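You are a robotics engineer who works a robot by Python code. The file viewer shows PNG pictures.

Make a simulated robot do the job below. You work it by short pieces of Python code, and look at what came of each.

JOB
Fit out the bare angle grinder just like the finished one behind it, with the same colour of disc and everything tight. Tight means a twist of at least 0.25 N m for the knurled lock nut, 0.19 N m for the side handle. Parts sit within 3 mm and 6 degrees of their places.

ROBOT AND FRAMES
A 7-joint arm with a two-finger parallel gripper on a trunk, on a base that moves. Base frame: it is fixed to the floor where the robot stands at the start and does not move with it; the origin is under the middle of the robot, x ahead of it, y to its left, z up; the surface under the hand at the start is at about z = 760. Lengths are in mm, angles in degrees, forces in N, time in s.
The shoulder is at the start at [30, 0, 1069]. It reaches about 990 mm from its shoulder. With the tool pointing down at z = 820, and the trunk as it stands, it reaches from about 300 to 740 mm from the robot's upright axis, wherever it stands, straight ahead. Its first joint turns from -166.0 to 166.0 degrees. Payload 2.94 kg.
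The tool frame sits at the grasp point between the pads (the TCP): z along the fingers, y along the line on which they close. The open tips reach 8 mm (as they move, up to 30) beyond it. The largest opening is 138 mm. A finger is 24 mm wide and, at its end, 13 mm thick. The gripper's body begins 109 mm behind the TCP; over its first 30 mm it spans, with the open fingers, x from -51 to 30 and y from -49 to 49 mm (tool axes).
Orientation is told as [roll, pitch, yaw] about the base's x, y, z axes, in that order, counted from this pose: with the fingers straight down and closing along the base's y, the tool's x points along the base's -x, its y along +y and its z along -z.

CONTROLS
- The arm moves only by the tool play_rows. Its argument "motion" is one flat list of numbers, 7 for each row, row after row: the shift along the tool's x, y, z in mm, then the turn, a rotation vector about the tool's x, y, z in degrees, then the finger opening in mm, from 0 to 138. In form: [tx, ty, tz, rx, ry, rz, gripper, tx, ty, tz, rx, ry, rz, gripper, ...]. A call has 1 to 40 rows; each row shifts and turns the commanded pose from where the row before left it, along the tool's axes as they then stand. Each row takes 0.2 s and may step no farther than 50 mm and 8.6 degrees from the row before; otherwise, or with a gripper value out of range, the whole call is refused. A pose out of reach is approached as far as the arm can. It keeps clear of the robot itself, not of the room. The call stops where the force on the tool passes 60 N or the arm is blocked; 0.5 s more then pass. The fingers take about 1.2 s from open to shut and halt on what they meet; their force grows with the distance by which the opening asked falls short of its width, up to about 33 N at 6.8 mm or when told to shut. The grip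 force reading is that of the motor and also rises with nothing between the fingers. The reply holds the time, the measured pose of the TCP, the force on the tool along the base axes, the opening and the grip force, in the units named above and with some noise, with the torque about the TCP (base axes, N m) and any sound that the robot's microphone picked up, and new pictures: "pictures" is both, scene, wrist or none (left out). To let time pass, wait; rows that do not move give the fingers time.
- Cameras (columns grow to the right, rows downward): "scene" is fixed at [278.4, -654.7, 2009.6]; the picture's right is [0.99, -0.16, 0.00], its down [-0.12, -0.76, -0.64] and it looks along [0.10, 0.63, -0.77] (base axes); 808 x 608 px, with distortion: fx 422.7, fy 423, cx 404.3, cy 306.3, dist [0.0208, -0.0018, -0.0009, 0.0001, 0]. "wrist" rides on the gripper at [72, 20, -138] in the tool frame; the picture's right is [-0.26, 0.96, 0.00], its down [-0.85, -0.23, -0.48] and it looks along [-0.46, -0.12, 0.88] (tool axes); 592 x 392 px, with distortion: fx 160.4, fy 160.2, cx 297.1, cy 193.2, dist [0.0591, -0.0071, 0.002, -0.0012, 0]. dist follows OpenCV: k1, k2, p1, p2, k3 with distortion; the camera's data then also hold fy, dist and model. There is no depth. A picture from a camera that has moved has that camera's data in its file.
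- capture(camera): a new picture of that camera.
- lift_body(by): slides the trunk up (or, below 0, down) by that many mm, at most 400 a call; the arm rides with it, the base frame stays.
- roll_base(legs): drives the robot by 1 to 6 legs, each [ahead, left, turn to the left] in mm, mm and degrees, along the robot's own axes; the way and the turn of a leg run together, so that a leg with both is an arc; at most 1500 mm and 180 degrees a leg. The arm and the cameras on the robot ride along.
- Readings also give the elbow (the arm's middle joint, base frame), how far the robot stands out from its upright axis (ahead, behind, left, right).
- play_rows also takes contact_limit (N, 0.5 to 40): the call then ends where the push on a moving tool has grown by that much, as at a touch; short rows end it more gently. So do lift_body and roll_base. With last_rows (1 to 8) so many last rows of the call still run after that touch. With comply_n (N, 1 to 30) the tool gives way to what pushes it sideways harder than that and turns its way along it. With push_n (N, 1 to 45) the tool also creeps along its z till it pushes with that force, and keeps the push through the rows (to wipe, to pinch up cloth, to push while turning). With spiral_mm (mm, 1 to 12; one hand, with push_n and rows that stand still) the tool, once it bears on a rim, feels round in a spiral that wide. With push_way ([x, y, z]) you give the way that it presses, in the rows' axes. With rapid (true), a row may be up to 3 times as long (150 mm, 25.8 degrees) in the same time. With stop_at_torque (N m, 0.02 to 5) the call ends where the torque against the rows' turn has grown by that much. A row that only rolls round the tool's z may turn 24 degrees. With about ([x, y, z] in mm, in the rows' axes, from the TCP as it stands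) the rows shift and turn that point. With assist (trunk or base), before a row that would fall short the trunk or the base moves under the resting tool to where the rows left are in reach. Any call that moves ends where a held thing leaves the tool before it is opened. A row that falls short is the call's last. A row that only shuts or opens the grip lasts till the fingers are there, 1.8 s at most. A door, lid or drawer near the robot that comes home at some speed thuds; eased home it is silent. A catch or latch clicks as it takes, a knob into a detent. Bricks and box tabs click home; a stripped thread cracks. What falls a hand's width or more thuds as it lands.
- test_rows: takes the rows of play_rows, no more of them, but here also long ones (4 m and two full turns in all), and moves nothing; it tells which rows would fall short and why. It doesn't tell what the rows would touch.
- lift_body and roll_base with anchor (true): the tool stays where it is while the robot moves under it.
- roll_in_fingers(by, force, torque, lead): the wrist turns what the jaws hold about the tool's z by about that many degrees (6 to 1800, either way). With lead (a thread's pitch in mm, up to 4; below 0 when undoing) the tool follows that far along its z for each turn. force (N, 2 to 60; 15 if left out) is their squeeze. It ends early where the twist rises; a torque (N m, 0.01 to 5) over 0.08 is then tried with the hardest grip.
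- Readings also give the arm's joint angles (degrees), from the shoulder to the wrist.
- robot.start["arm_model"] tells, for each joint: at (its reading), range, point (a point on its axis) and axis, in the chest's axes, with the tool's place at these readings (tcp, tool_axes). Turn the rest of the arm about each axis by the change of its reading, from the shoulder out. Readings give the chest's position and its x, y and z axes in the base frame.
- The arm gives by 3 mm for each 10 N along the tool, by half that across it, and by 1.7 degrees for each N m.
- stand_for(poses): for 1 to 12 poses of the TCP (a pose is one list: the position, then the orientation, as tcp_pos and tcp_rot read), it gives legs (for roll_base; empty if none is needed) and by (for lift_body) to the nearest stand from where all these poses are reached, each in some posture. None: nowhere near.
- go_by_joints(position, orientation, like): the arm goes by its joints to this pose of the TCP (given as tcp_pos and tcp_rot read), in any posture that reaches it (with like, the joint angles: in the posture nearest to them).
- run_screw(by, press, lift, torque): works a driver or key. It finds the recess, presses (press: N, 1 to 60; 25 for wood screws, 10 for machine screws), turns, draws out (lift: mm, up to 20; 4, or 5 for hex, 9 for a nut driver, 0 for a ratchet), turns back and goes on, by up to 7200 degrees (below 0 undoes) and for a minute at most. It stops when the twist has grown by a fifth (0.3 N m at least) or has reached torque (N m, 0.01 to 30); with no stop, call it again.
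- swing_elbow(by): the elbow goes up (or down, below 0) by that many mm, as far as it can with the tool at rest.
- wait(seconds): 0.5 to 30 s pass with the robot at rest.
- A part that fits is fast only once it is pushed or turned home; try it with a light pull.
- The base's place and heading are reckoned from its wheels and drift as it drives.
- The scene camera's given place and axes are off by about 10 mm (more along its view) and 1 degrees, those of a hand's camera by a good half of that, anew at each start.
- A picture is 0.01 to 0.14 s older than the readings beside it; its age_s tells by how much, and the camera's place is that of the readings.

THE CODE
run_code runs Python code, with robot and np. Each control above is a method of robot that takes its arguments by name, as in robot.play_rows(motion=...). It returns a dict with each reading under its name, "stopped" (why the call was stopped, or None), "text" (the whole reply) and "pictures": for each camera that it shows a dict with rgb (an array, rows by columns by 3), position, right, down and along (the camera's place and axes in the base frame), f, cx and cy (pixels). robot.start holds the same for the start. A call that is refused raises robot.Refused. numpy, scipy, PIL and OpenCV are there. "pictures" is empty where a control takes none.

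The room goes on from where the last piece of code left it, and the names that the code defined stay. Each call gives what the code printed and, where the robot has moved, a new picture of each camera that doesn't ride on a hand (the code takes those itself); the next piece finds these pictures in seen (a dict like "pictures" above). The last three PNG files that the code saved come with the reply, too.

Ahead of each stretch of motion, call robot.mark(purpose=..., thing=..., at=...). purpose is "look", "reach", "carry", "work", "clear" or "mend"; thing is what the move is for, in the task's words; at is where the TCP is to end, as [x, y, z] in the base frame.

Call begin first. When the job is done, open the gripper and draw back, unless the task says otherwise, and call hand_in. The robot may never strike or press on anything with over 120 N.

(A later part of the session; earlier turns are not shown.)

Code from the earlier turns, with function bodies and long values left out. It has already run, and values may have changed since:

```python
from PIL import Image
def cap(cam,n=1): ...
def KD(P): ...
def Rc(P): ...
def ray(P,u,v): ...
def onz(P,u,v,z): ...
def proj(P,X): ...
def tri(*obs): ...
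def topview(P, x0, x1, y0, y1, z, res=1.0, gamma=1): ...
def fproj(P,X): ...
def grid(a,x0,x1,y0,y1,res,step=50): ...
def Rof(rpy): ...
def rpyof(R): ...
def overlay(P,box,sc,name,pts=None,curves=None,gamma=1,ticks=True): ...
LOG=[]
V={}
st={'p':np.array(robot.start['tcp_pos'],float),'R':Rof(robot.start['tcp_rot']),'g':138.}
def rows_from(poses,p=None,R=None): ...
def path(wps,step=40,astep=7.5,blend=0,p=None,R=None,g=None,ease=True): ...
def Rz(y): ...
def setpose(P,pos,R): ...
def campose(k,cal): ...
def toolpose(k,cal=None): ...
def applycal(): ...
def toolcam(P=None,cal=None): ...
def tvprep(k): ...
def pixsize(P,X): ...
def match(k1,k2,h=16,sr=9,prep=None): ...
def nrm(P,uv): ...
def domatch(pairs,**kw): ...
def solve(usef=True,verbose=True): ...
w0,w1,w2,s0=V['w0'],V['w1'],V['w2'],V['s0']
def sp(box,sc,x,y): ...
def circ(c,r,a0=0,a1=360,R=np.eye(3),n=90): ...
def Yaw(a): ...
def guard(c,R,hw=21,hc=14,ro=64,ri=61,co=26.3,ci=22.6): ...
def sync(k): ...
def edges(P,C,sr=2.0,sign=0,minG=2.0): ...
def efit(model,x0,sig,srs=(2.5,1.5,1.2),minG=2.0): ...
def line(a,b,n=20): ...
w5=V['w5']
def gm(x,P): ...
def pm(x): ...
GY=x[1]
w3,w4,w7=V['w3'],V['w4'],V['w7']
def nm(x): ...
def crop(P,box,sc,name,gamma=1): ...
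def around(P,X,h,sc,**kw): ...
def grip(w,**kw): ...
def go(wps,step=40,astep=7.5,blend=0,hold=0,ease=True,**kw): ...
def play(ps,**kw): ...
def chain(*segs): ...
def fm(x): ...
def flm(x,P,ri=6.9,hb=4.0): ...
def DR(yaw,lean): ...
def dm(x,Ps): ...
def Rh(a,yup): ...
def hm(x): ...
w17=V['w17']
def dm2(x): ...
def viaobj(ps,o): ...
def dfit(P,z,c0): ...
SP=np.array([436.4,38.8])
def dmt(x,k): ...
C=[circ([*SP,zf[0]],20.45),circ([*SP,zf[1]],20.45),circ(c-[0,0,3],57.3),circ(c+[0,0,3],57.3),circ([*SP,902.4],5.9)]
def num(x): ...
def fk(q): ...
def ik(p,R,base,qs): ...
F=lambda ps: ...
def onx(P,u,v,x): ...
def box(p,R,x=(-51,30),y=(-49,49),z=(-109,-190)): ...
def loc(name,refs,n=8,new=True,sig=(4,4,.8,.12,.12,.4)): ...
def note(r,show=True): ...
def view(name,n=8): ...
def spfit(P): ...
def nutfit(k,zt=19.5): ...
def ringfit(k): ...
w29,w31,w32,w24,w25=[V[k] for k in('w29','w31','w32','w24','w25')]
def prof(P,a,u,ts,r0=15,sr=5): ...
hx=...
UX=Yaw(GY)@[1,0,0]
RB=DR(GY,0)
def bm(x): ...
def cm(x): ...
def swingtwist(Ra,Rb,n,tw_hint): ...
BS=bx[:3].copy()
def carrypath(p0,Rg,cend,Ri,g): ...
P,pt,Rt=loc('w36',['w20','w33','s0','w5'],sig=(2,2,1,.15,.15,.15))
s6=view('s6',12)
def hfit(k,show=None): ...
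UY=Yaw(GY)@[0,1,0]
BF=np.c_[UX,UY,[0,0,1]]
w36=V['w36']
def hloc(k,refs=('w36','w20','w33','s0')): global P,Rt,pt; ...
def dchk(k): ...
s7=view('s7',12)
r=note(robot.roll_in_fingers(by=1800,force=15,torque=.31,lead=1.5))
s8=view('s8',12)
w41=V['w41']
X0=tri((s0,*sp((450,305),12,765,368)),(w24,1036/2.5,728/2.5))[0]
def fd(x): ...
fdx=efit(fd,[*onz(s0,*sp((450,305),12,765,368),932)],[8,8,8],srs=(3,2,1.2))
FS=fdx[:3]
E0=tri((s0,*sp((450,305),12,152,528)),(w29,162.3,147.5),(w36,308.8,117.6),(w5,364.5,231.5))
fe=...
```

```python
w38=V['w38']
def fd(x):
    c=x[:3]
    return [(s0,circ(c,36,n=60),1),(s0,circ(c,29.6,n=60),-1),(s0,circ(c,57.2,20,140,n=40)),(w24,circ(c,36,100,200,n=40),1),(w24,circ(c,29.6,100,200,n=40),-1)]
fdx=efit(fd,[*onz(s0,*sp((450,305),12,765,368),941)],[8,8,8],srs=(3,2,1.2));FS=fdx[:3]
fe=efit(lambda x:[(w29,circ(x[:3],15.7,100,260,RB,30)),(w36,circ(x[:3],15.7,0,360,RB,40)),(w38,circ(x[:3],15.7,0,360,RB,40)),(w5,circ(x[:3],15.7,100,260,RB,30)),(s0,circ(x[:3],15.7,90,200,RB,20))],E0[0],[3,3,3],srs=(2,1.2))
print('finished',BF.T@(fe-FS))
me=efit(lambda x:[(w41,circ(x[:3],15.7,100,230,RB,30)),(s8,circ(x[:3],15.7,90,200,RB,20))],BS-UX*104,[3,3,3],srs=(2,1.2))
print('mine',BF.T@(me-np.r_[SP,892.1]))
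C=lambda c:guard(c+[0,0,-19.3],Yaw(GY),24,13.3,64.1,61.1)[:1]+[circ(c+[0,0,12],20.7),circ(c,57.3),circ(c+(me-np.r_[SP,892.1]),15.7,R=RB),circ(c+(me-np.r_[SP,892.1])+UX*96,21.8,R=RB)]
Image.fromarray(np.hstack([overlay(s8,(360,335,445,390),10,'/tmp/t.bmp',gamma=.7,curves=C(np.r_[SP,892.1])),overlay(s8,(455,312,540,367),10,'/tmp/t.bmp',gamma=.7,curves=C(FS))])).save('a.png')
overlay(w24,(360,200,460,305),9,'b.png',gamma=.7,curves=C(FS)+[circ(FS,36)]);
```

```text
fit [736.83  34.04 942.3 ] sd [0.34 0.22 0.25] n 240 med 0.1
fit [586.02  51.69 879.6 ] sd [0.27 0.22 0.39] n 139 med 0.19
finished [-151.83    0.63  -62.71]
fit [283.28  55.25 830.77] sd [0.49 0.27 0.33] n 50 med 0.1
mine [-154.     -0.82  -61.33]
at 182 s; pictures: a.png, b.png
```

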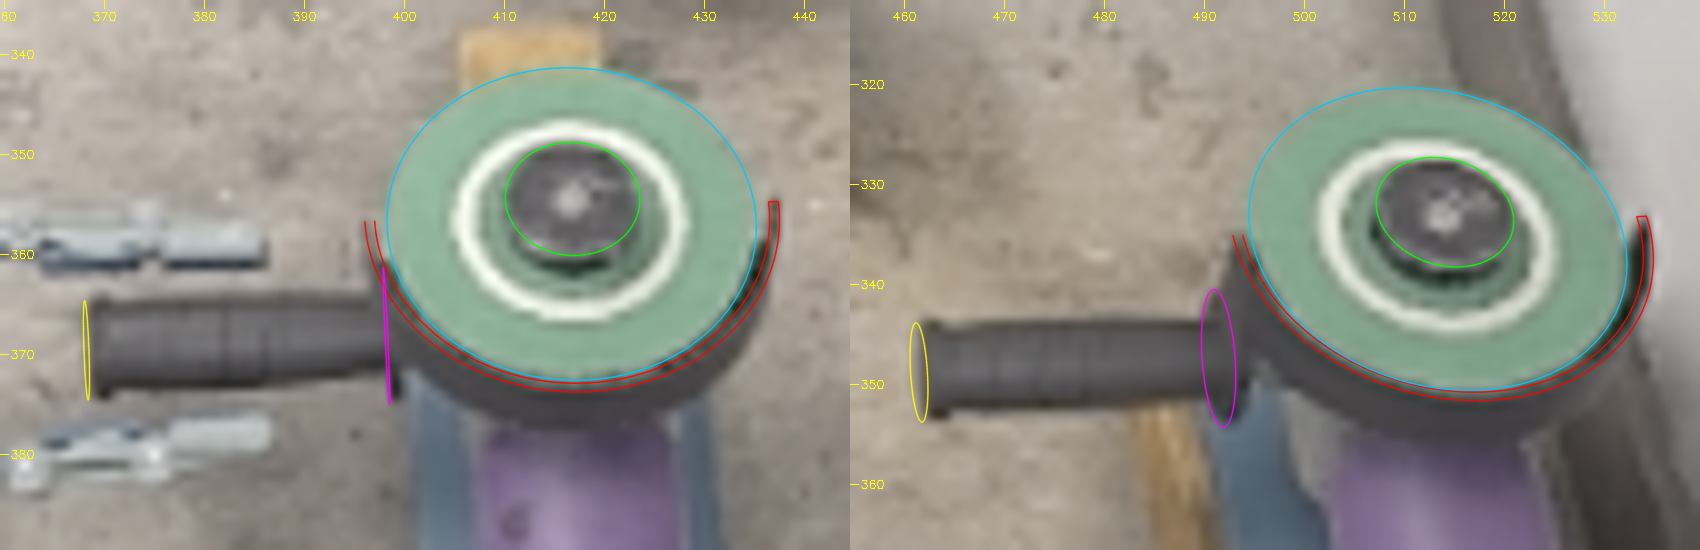

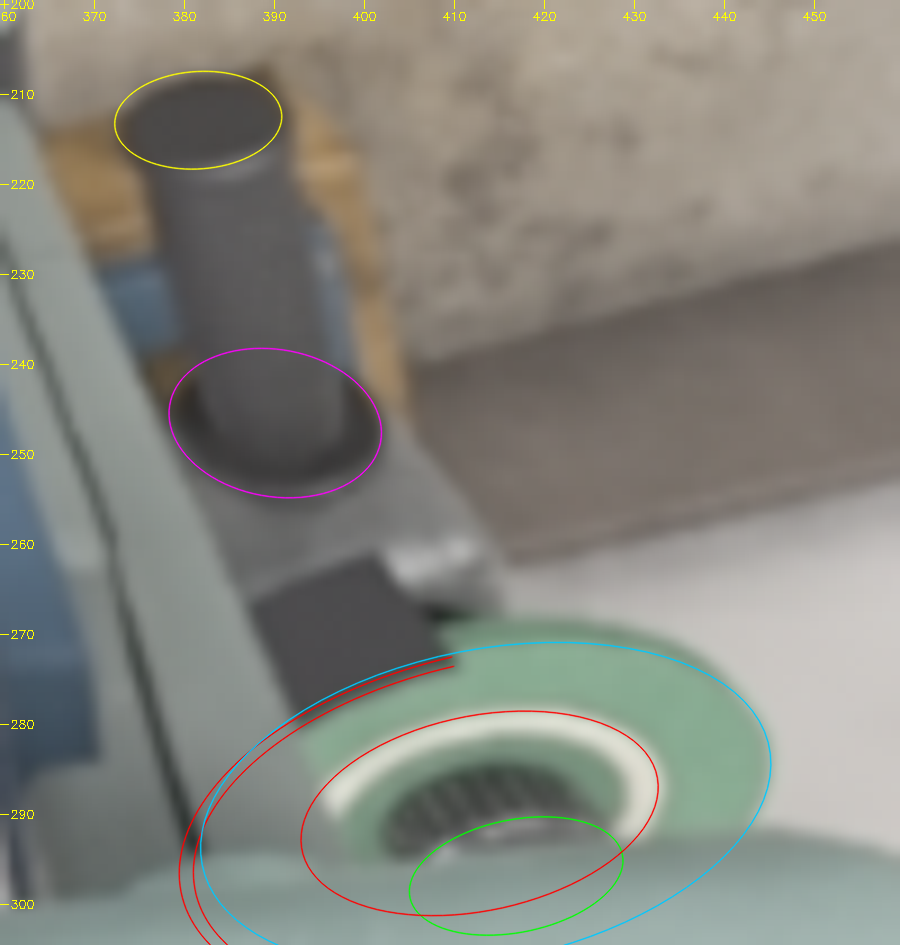

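```python
s8=view('s8',24)
for nm_,c,zt in (('mine',SP,892.1),('finished',FS[:2],942.1)):
    d=dfit(s8,zt,c)[:2];c0=np.r_[d,zt-61.8]
    x=efit(lambda x:[(s8,circ(c0+UX*x[0],15.5,0,360,RB,73)[np.sort(np.argsort(np.abs(fproj(s8,circ(c0-UX*153,15.5,0,360,RB,73))[:,1]-fproj(s8,c0-UX*153)[0,1])+100*(fproj(s8,circ(c0-UX*153,15.5,0,360,RB,73))[:,0]>1e9)+100*(circ(c0,15.5,0,360,RB,73)[:,2]>c0[2]+4))[:14])])],[-153],[4],srs=(1.5,1.2))
    print(nm_,x)
# overall length from the stand, and the collar's place now
hx2=efit(lambda x:[(P,circ(x[:3],x[3],a0,a1,n=30)) for P,a0,a1 in ((V['w33'],20,160),(V['w34'],30,150),(w7,20,120),(w24,20,120),(w31,40,140),(w17,140,220))],[*hx[:2],882,15.7],[3,3,3,1])
```

```text
fit [436.32  38.76  35.85  29.82  57.24] sd [0.25 0.3  0.29 0.29 0.35] n 176 med 0.1
fit [-154.26] sd [0.55] n 14 med 0.02
mine [-154.26]
fit [736.71  33.95  35.88  29.72  57.59] sd [0.25 0.3  0.29 0.3  0.35] n 176 med 0.09
fit [-151.71] sd [0.53] n 14 med 0.0
finished [-151.71]
fit [450.95 167.77 881.    16.59] sd [0.1  0.16 0.23 0.17] n 171 med 0.2
at 182 s; pictures: none, as the robot has not moved
```

```python
ims=[]
for k in ('w34','w38','w39','w41'):
    p_,R_=toolpose(k);P=V[k]
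    m=lambda x:[(P,circ(p_+R_@x,15.3,-55,55,R_,40),1 if k in('w38','w41','w34') else -1),(P,circ(p_+R_@(x+[0,0,1.5]),16.1,135,235,R_,40),1)]
    x=efit(m,[0,0,-26],[3,2,5],srs=(2,1.2),minG=.7);print(k,'along from spindle',BF.T@(p_+R_@x-np.r_[SP,830.4]))
    ims.append(overlay(P,(263,182,317,228),7,'/tmp/t.bmp',gamma=.55,curves=[q[1] for q in m(x)]))
Image.fromarray(np.hstack(ims)).save('a.png')
# on-axis fit in the last view
for k in('w38','w41'):
    p_,R_=toolpose(k);P=V[k]
    x=efit(lambda x:[(P,circ(BS+UX*x[0],15.3,-55,55,R_,40),1),(P,circ(BS+UX*(x[0]+1.5),16.1,135,235,R_,40),1)],[-106 if k=='w41' else -110],[5],srs=(2,1.2),minG=.7);print(k,x-47.4)
g=lambda P:np.asarray(P['rgb']).mean(2)
for nm_,P in(('s6',s6),('s7',s7),('s8',s8)): print(nm_,g(P)[373,384:403].round(0))
print(g(s8)[365:375,366:372].round(0));print(g(s8)[344:354,459:465].round(0))
```

```text
fit [ -1.    -0.59 -25.59] sd [0.42 0.21 0.63] n 59 med 0.1
w34 along from spindle [  0.14 131.15  51.13]
fit [ -0.96  -0.45 -25.01] sd [0.4  0.19 0.63] n 65 med 0.14
w38 along from spindle [-156.56   -0.42   -1.32]
fit [ -0.29   0.48 -26.69] sd [0.3  0.17 0.51] n 77 med 0.09
w39 along from spindle [-158.91    0.43   -0.43]
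fit [ -1.18   0.25 -26.72] sd [0.3  0.18 0.48] n 77 med 0.09
w41 along from spindle [-151.89    1.11   -1.42]
fit [-110.78] sd [0.16] n 59 med 0.1
w38 [-158.18]
fit [-106.68] sd [0.16] n 78 med 0.28
w41 [-154.08]
s6 [116. 131. 149.  69.  66. 137. 137. 132. 127. 134. 126. 130. 123. 112.
 101.  98. 106. 122. 107.]
s7 [116.  78.  43.  41.  63.  79.  90. 110. 117. 119. 118. 126. 130.  68.
  14. 101. 108. 112.  96.]
s8 [ 23.  25.  42.  50.  51.  65.  75.  85. 102. 111. 106. 111. 105.  98.
  91.  19.  67. 110.  91.]
[[141. 137. 112.  54.  46.  65.]
 [122. 112.  95.  54.  64.  63.]
 [148. 127.  99.  67.  76.  94.]
 [137. 130. 106.  65.  74.  95.]
 [137. 150. 121.  64.  74.  75.]
 [151. 152. 108.  67.  72.  66.]
 [144. 139. 114.  58.  55.  50.]
 [138. 138. 112.  46.  42.  42.]
 [129. 126. 111.  48.  29.  30.]
 [119. 110. 122.  59.  22.  70.]]
[[143. 151. 130.  67.  46.  80.]
 [144. 142. 118.  61.  54.  52.]
 [154. 149. 121.  66.  62.  59.]
 [149. 155. 112.  65.  66.  62.]
 [143. 151. 112.  65.  67.  67.]
 [146. 146. 112.  65.  63.  68.]
 [135. 144. 114.  64.  56.  56.]
 [134. 144. 124.  62.  49.  47.]
 [144. 148. 132.  65.  40.  37.]
 [141. 135. 132.  78.  30.  32.]]
at 182 s; pictures: a.png
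```

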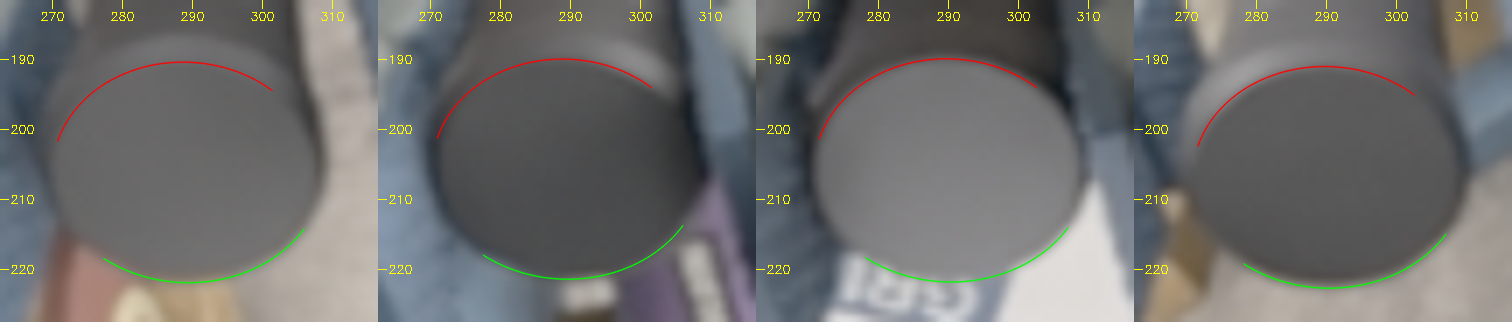

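```python
sync('w41');p0=st['p'].copy()
ps=path([(p0-UX*82,None,60),(p0-UX*82+[0,0,130],None,70)],step=24,blend=14)
t=robot.test_rows(motion=rows_from(ps))['text'];print(len(ps),t)
if t.startswith('every'):
    robot.mark(purpose='clear',thing='side handle',at=list(ps[-1][0]))
    play(ps)
    P,pt,Rt=loc('w42',['w36','w24','s0','w5'],sig=(2,2,1,.15,.15,.15))
    overlay(P,(0,0,592,392),2.5,'a.png');
    around(P,BS+[-20,0,15],60,8,gamma=.65);Image.open('/tmp/t.bmp').save('b.png')
    s9=view('s9',10)
    Image.fromarray(np.hstack([np.array(crop(Q_,(345,285,600,608),3,None)) for Q_ in (s0,s9)])).save('c.png')
print([(r['time'],r['heard']) for r in LOG if 'heard' in r])
```

```text
10 every row is in reach
t 184.8 pos [233.9, 62.0, 957.3] rot [-91.1, 66.4, 81.9] F [0.3, 0.6, 0.1] T [-0.01, 0.02, 0.03] w 69.2 gf 0.0 stop None 
  q [-82.3, 45.9, -5.1, 125.0, -68.9, 90.3, 13.7]
   joints allow a turn about the tool's z of : [160.0, -190.0]
  world [228.97  62.73 957.3 ] [-91.1   66.4   82.61]
TOOL [231.13  62.68 958.41] [-90.48  66.48  82.98] dv [ 1.61  0.41  0.47 -0.03  0.24 -0.1 ] n 604 | cmd [230.61  62.78 960.33] [-90.94  66.25  82.46]
[(11.6, 'snap')]
at 185 s; pictures: scene, a.png, b.png, c.png
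```

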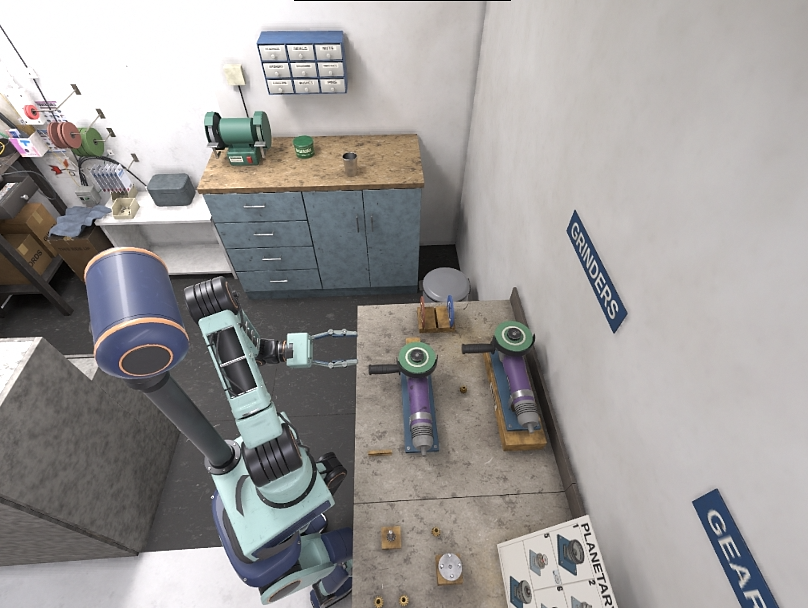

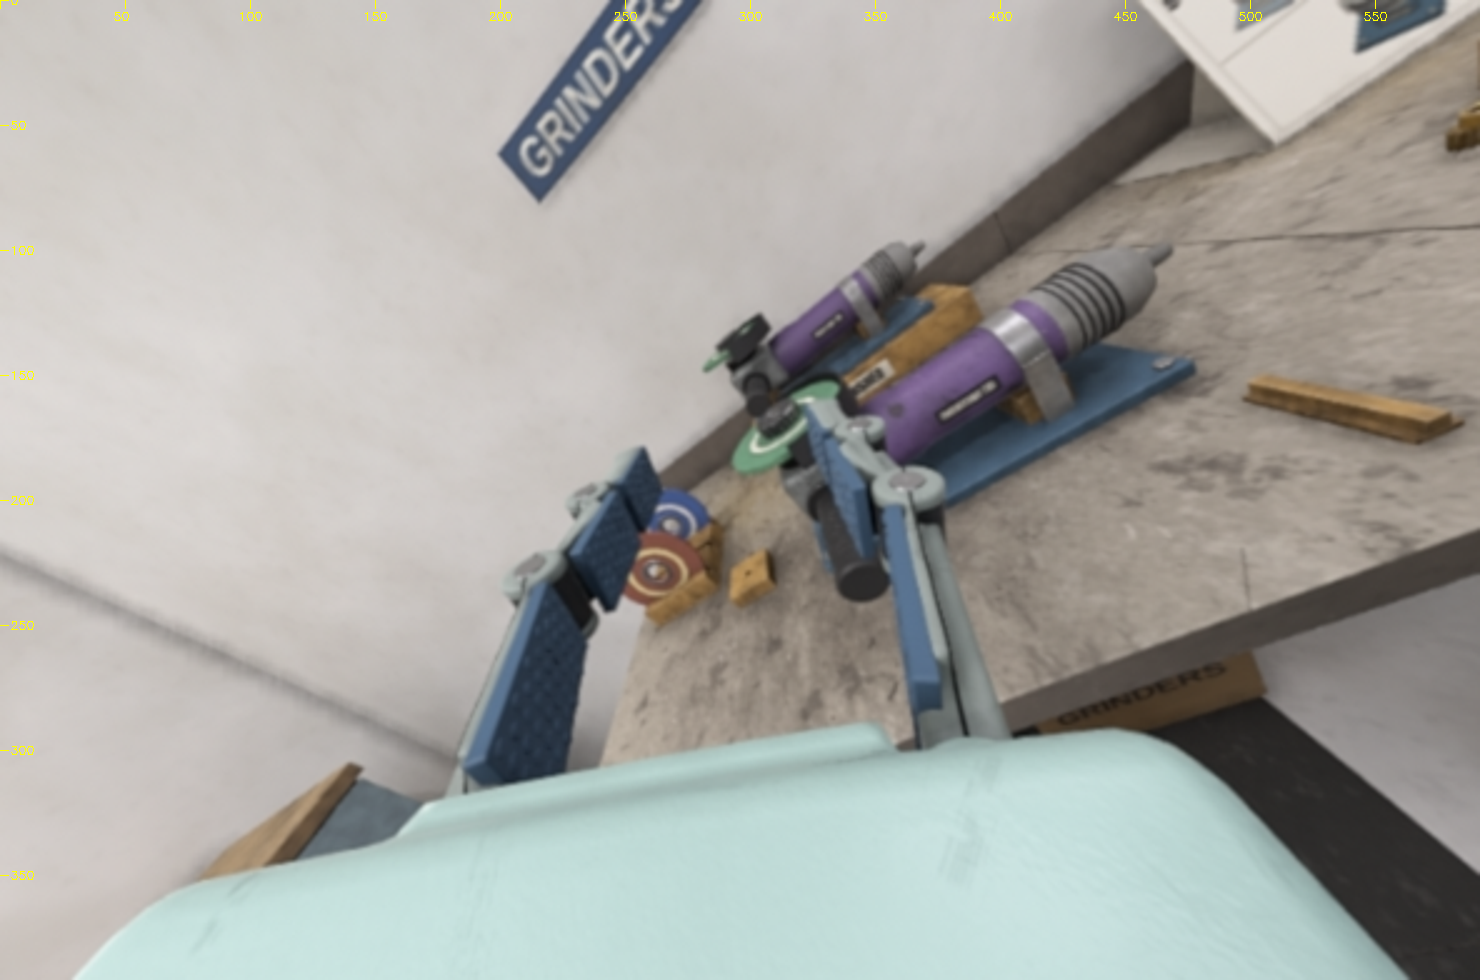

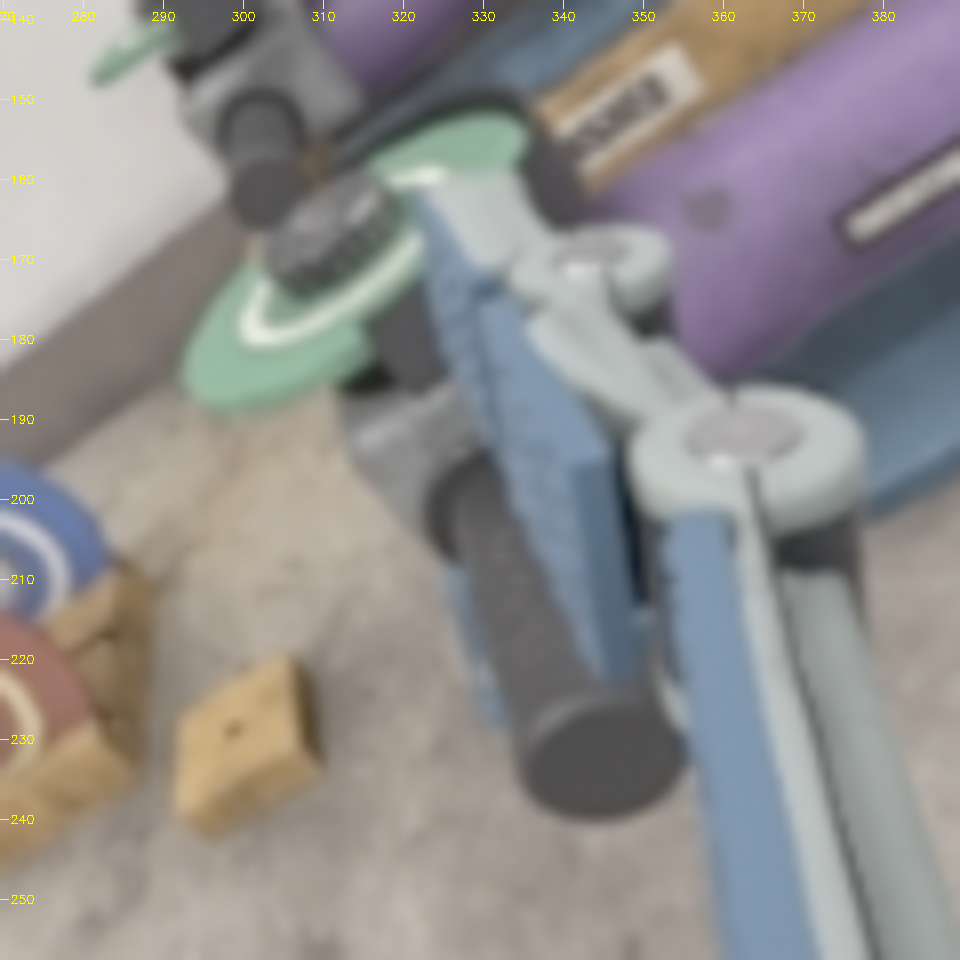

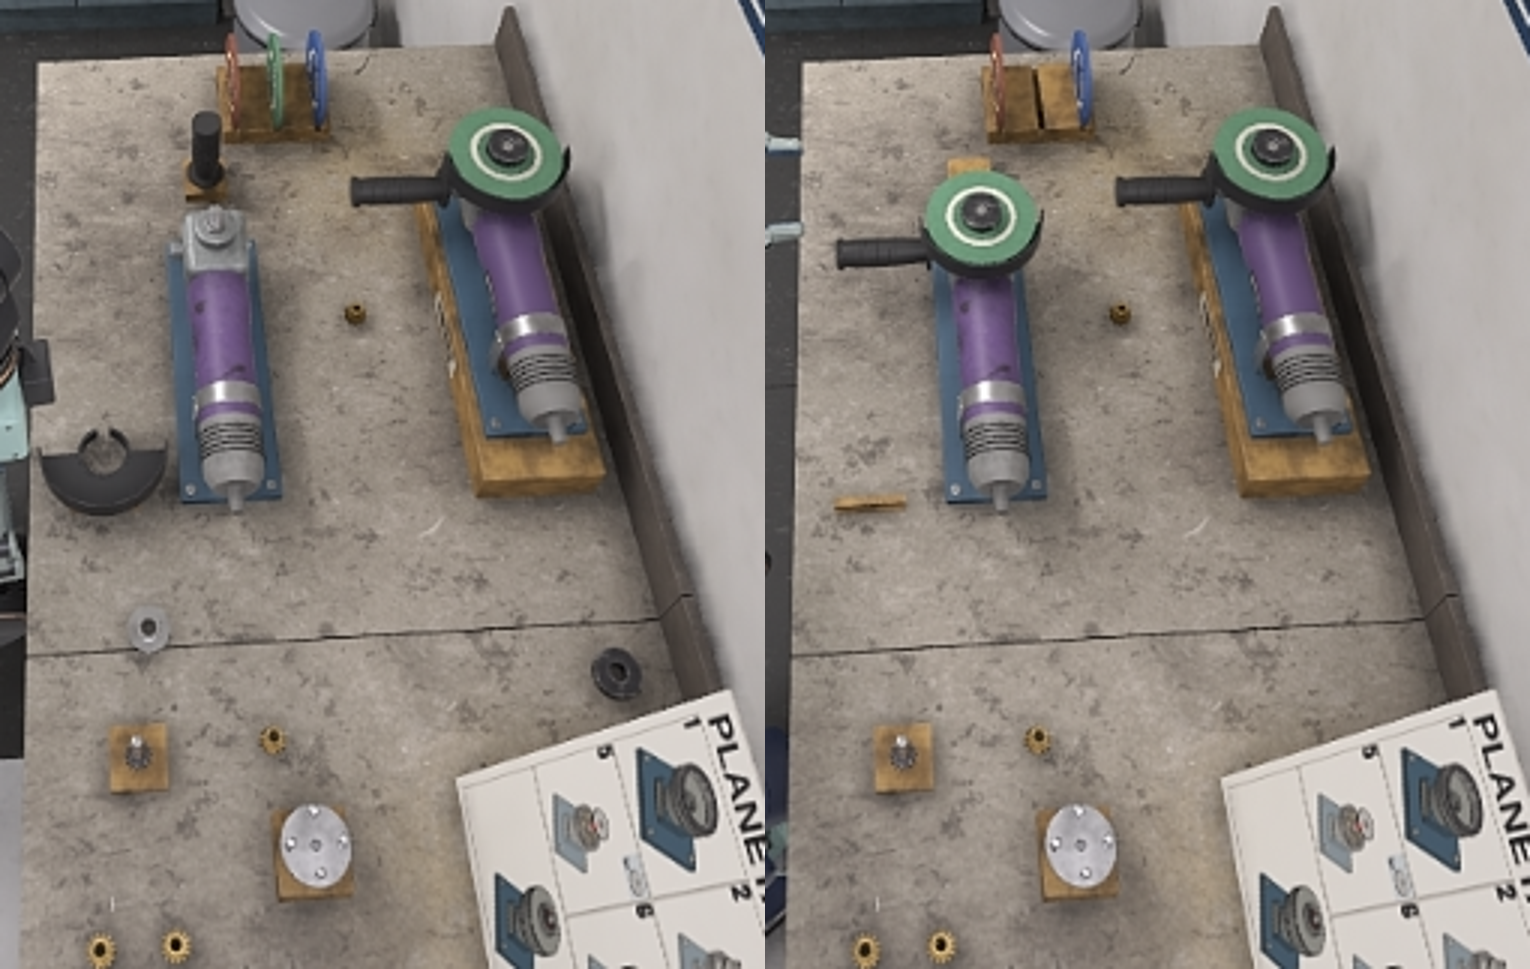

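```python
w42=V['w42']
d=efit(lambda x:[(w42,circ([*SP,892.1]+x[0]*UY+[0,0,x[1]],36,60,170,n=30),1),(w42,circ([*SP,892.1]+x[0]*UY+[0,0,x[1]],29.6,60,170,n=30),-1)],[0,0],[2,2],srs=(1.5,1.2))
x=efit(lambda x:[(w42,circ(BS+UX*x[0]+UY*x[1],15.7,100,260,RB,40))],[-104,0],[5,2],srs=(2,1.2));print('mine',x[0]-47.4)
x=efit(lambda x:[(w42,circ(FS+[0,0,-61.8]+UX*x[0]+UY*x[1],15.7,60,230,RB,40))],[-152,0],[5,2],srs=(2,1.2));print('finished',x[0])
```

```text
fit [ 0.38 -0.44] sd [0.37 0.36] n 58 med 0.21
fit [-104.61    0.31] sd [0.24 0.25] n 40 med 0.01
mine -152.00608442694087
fit [-149.59    1.47] sd [1.85 0.63] n 40 med 0.19
finished -149.5949533115344
at 185 s; pictures: none, as the robot has not moved
```

Request:
hand_in()

```text
Handed in.
```

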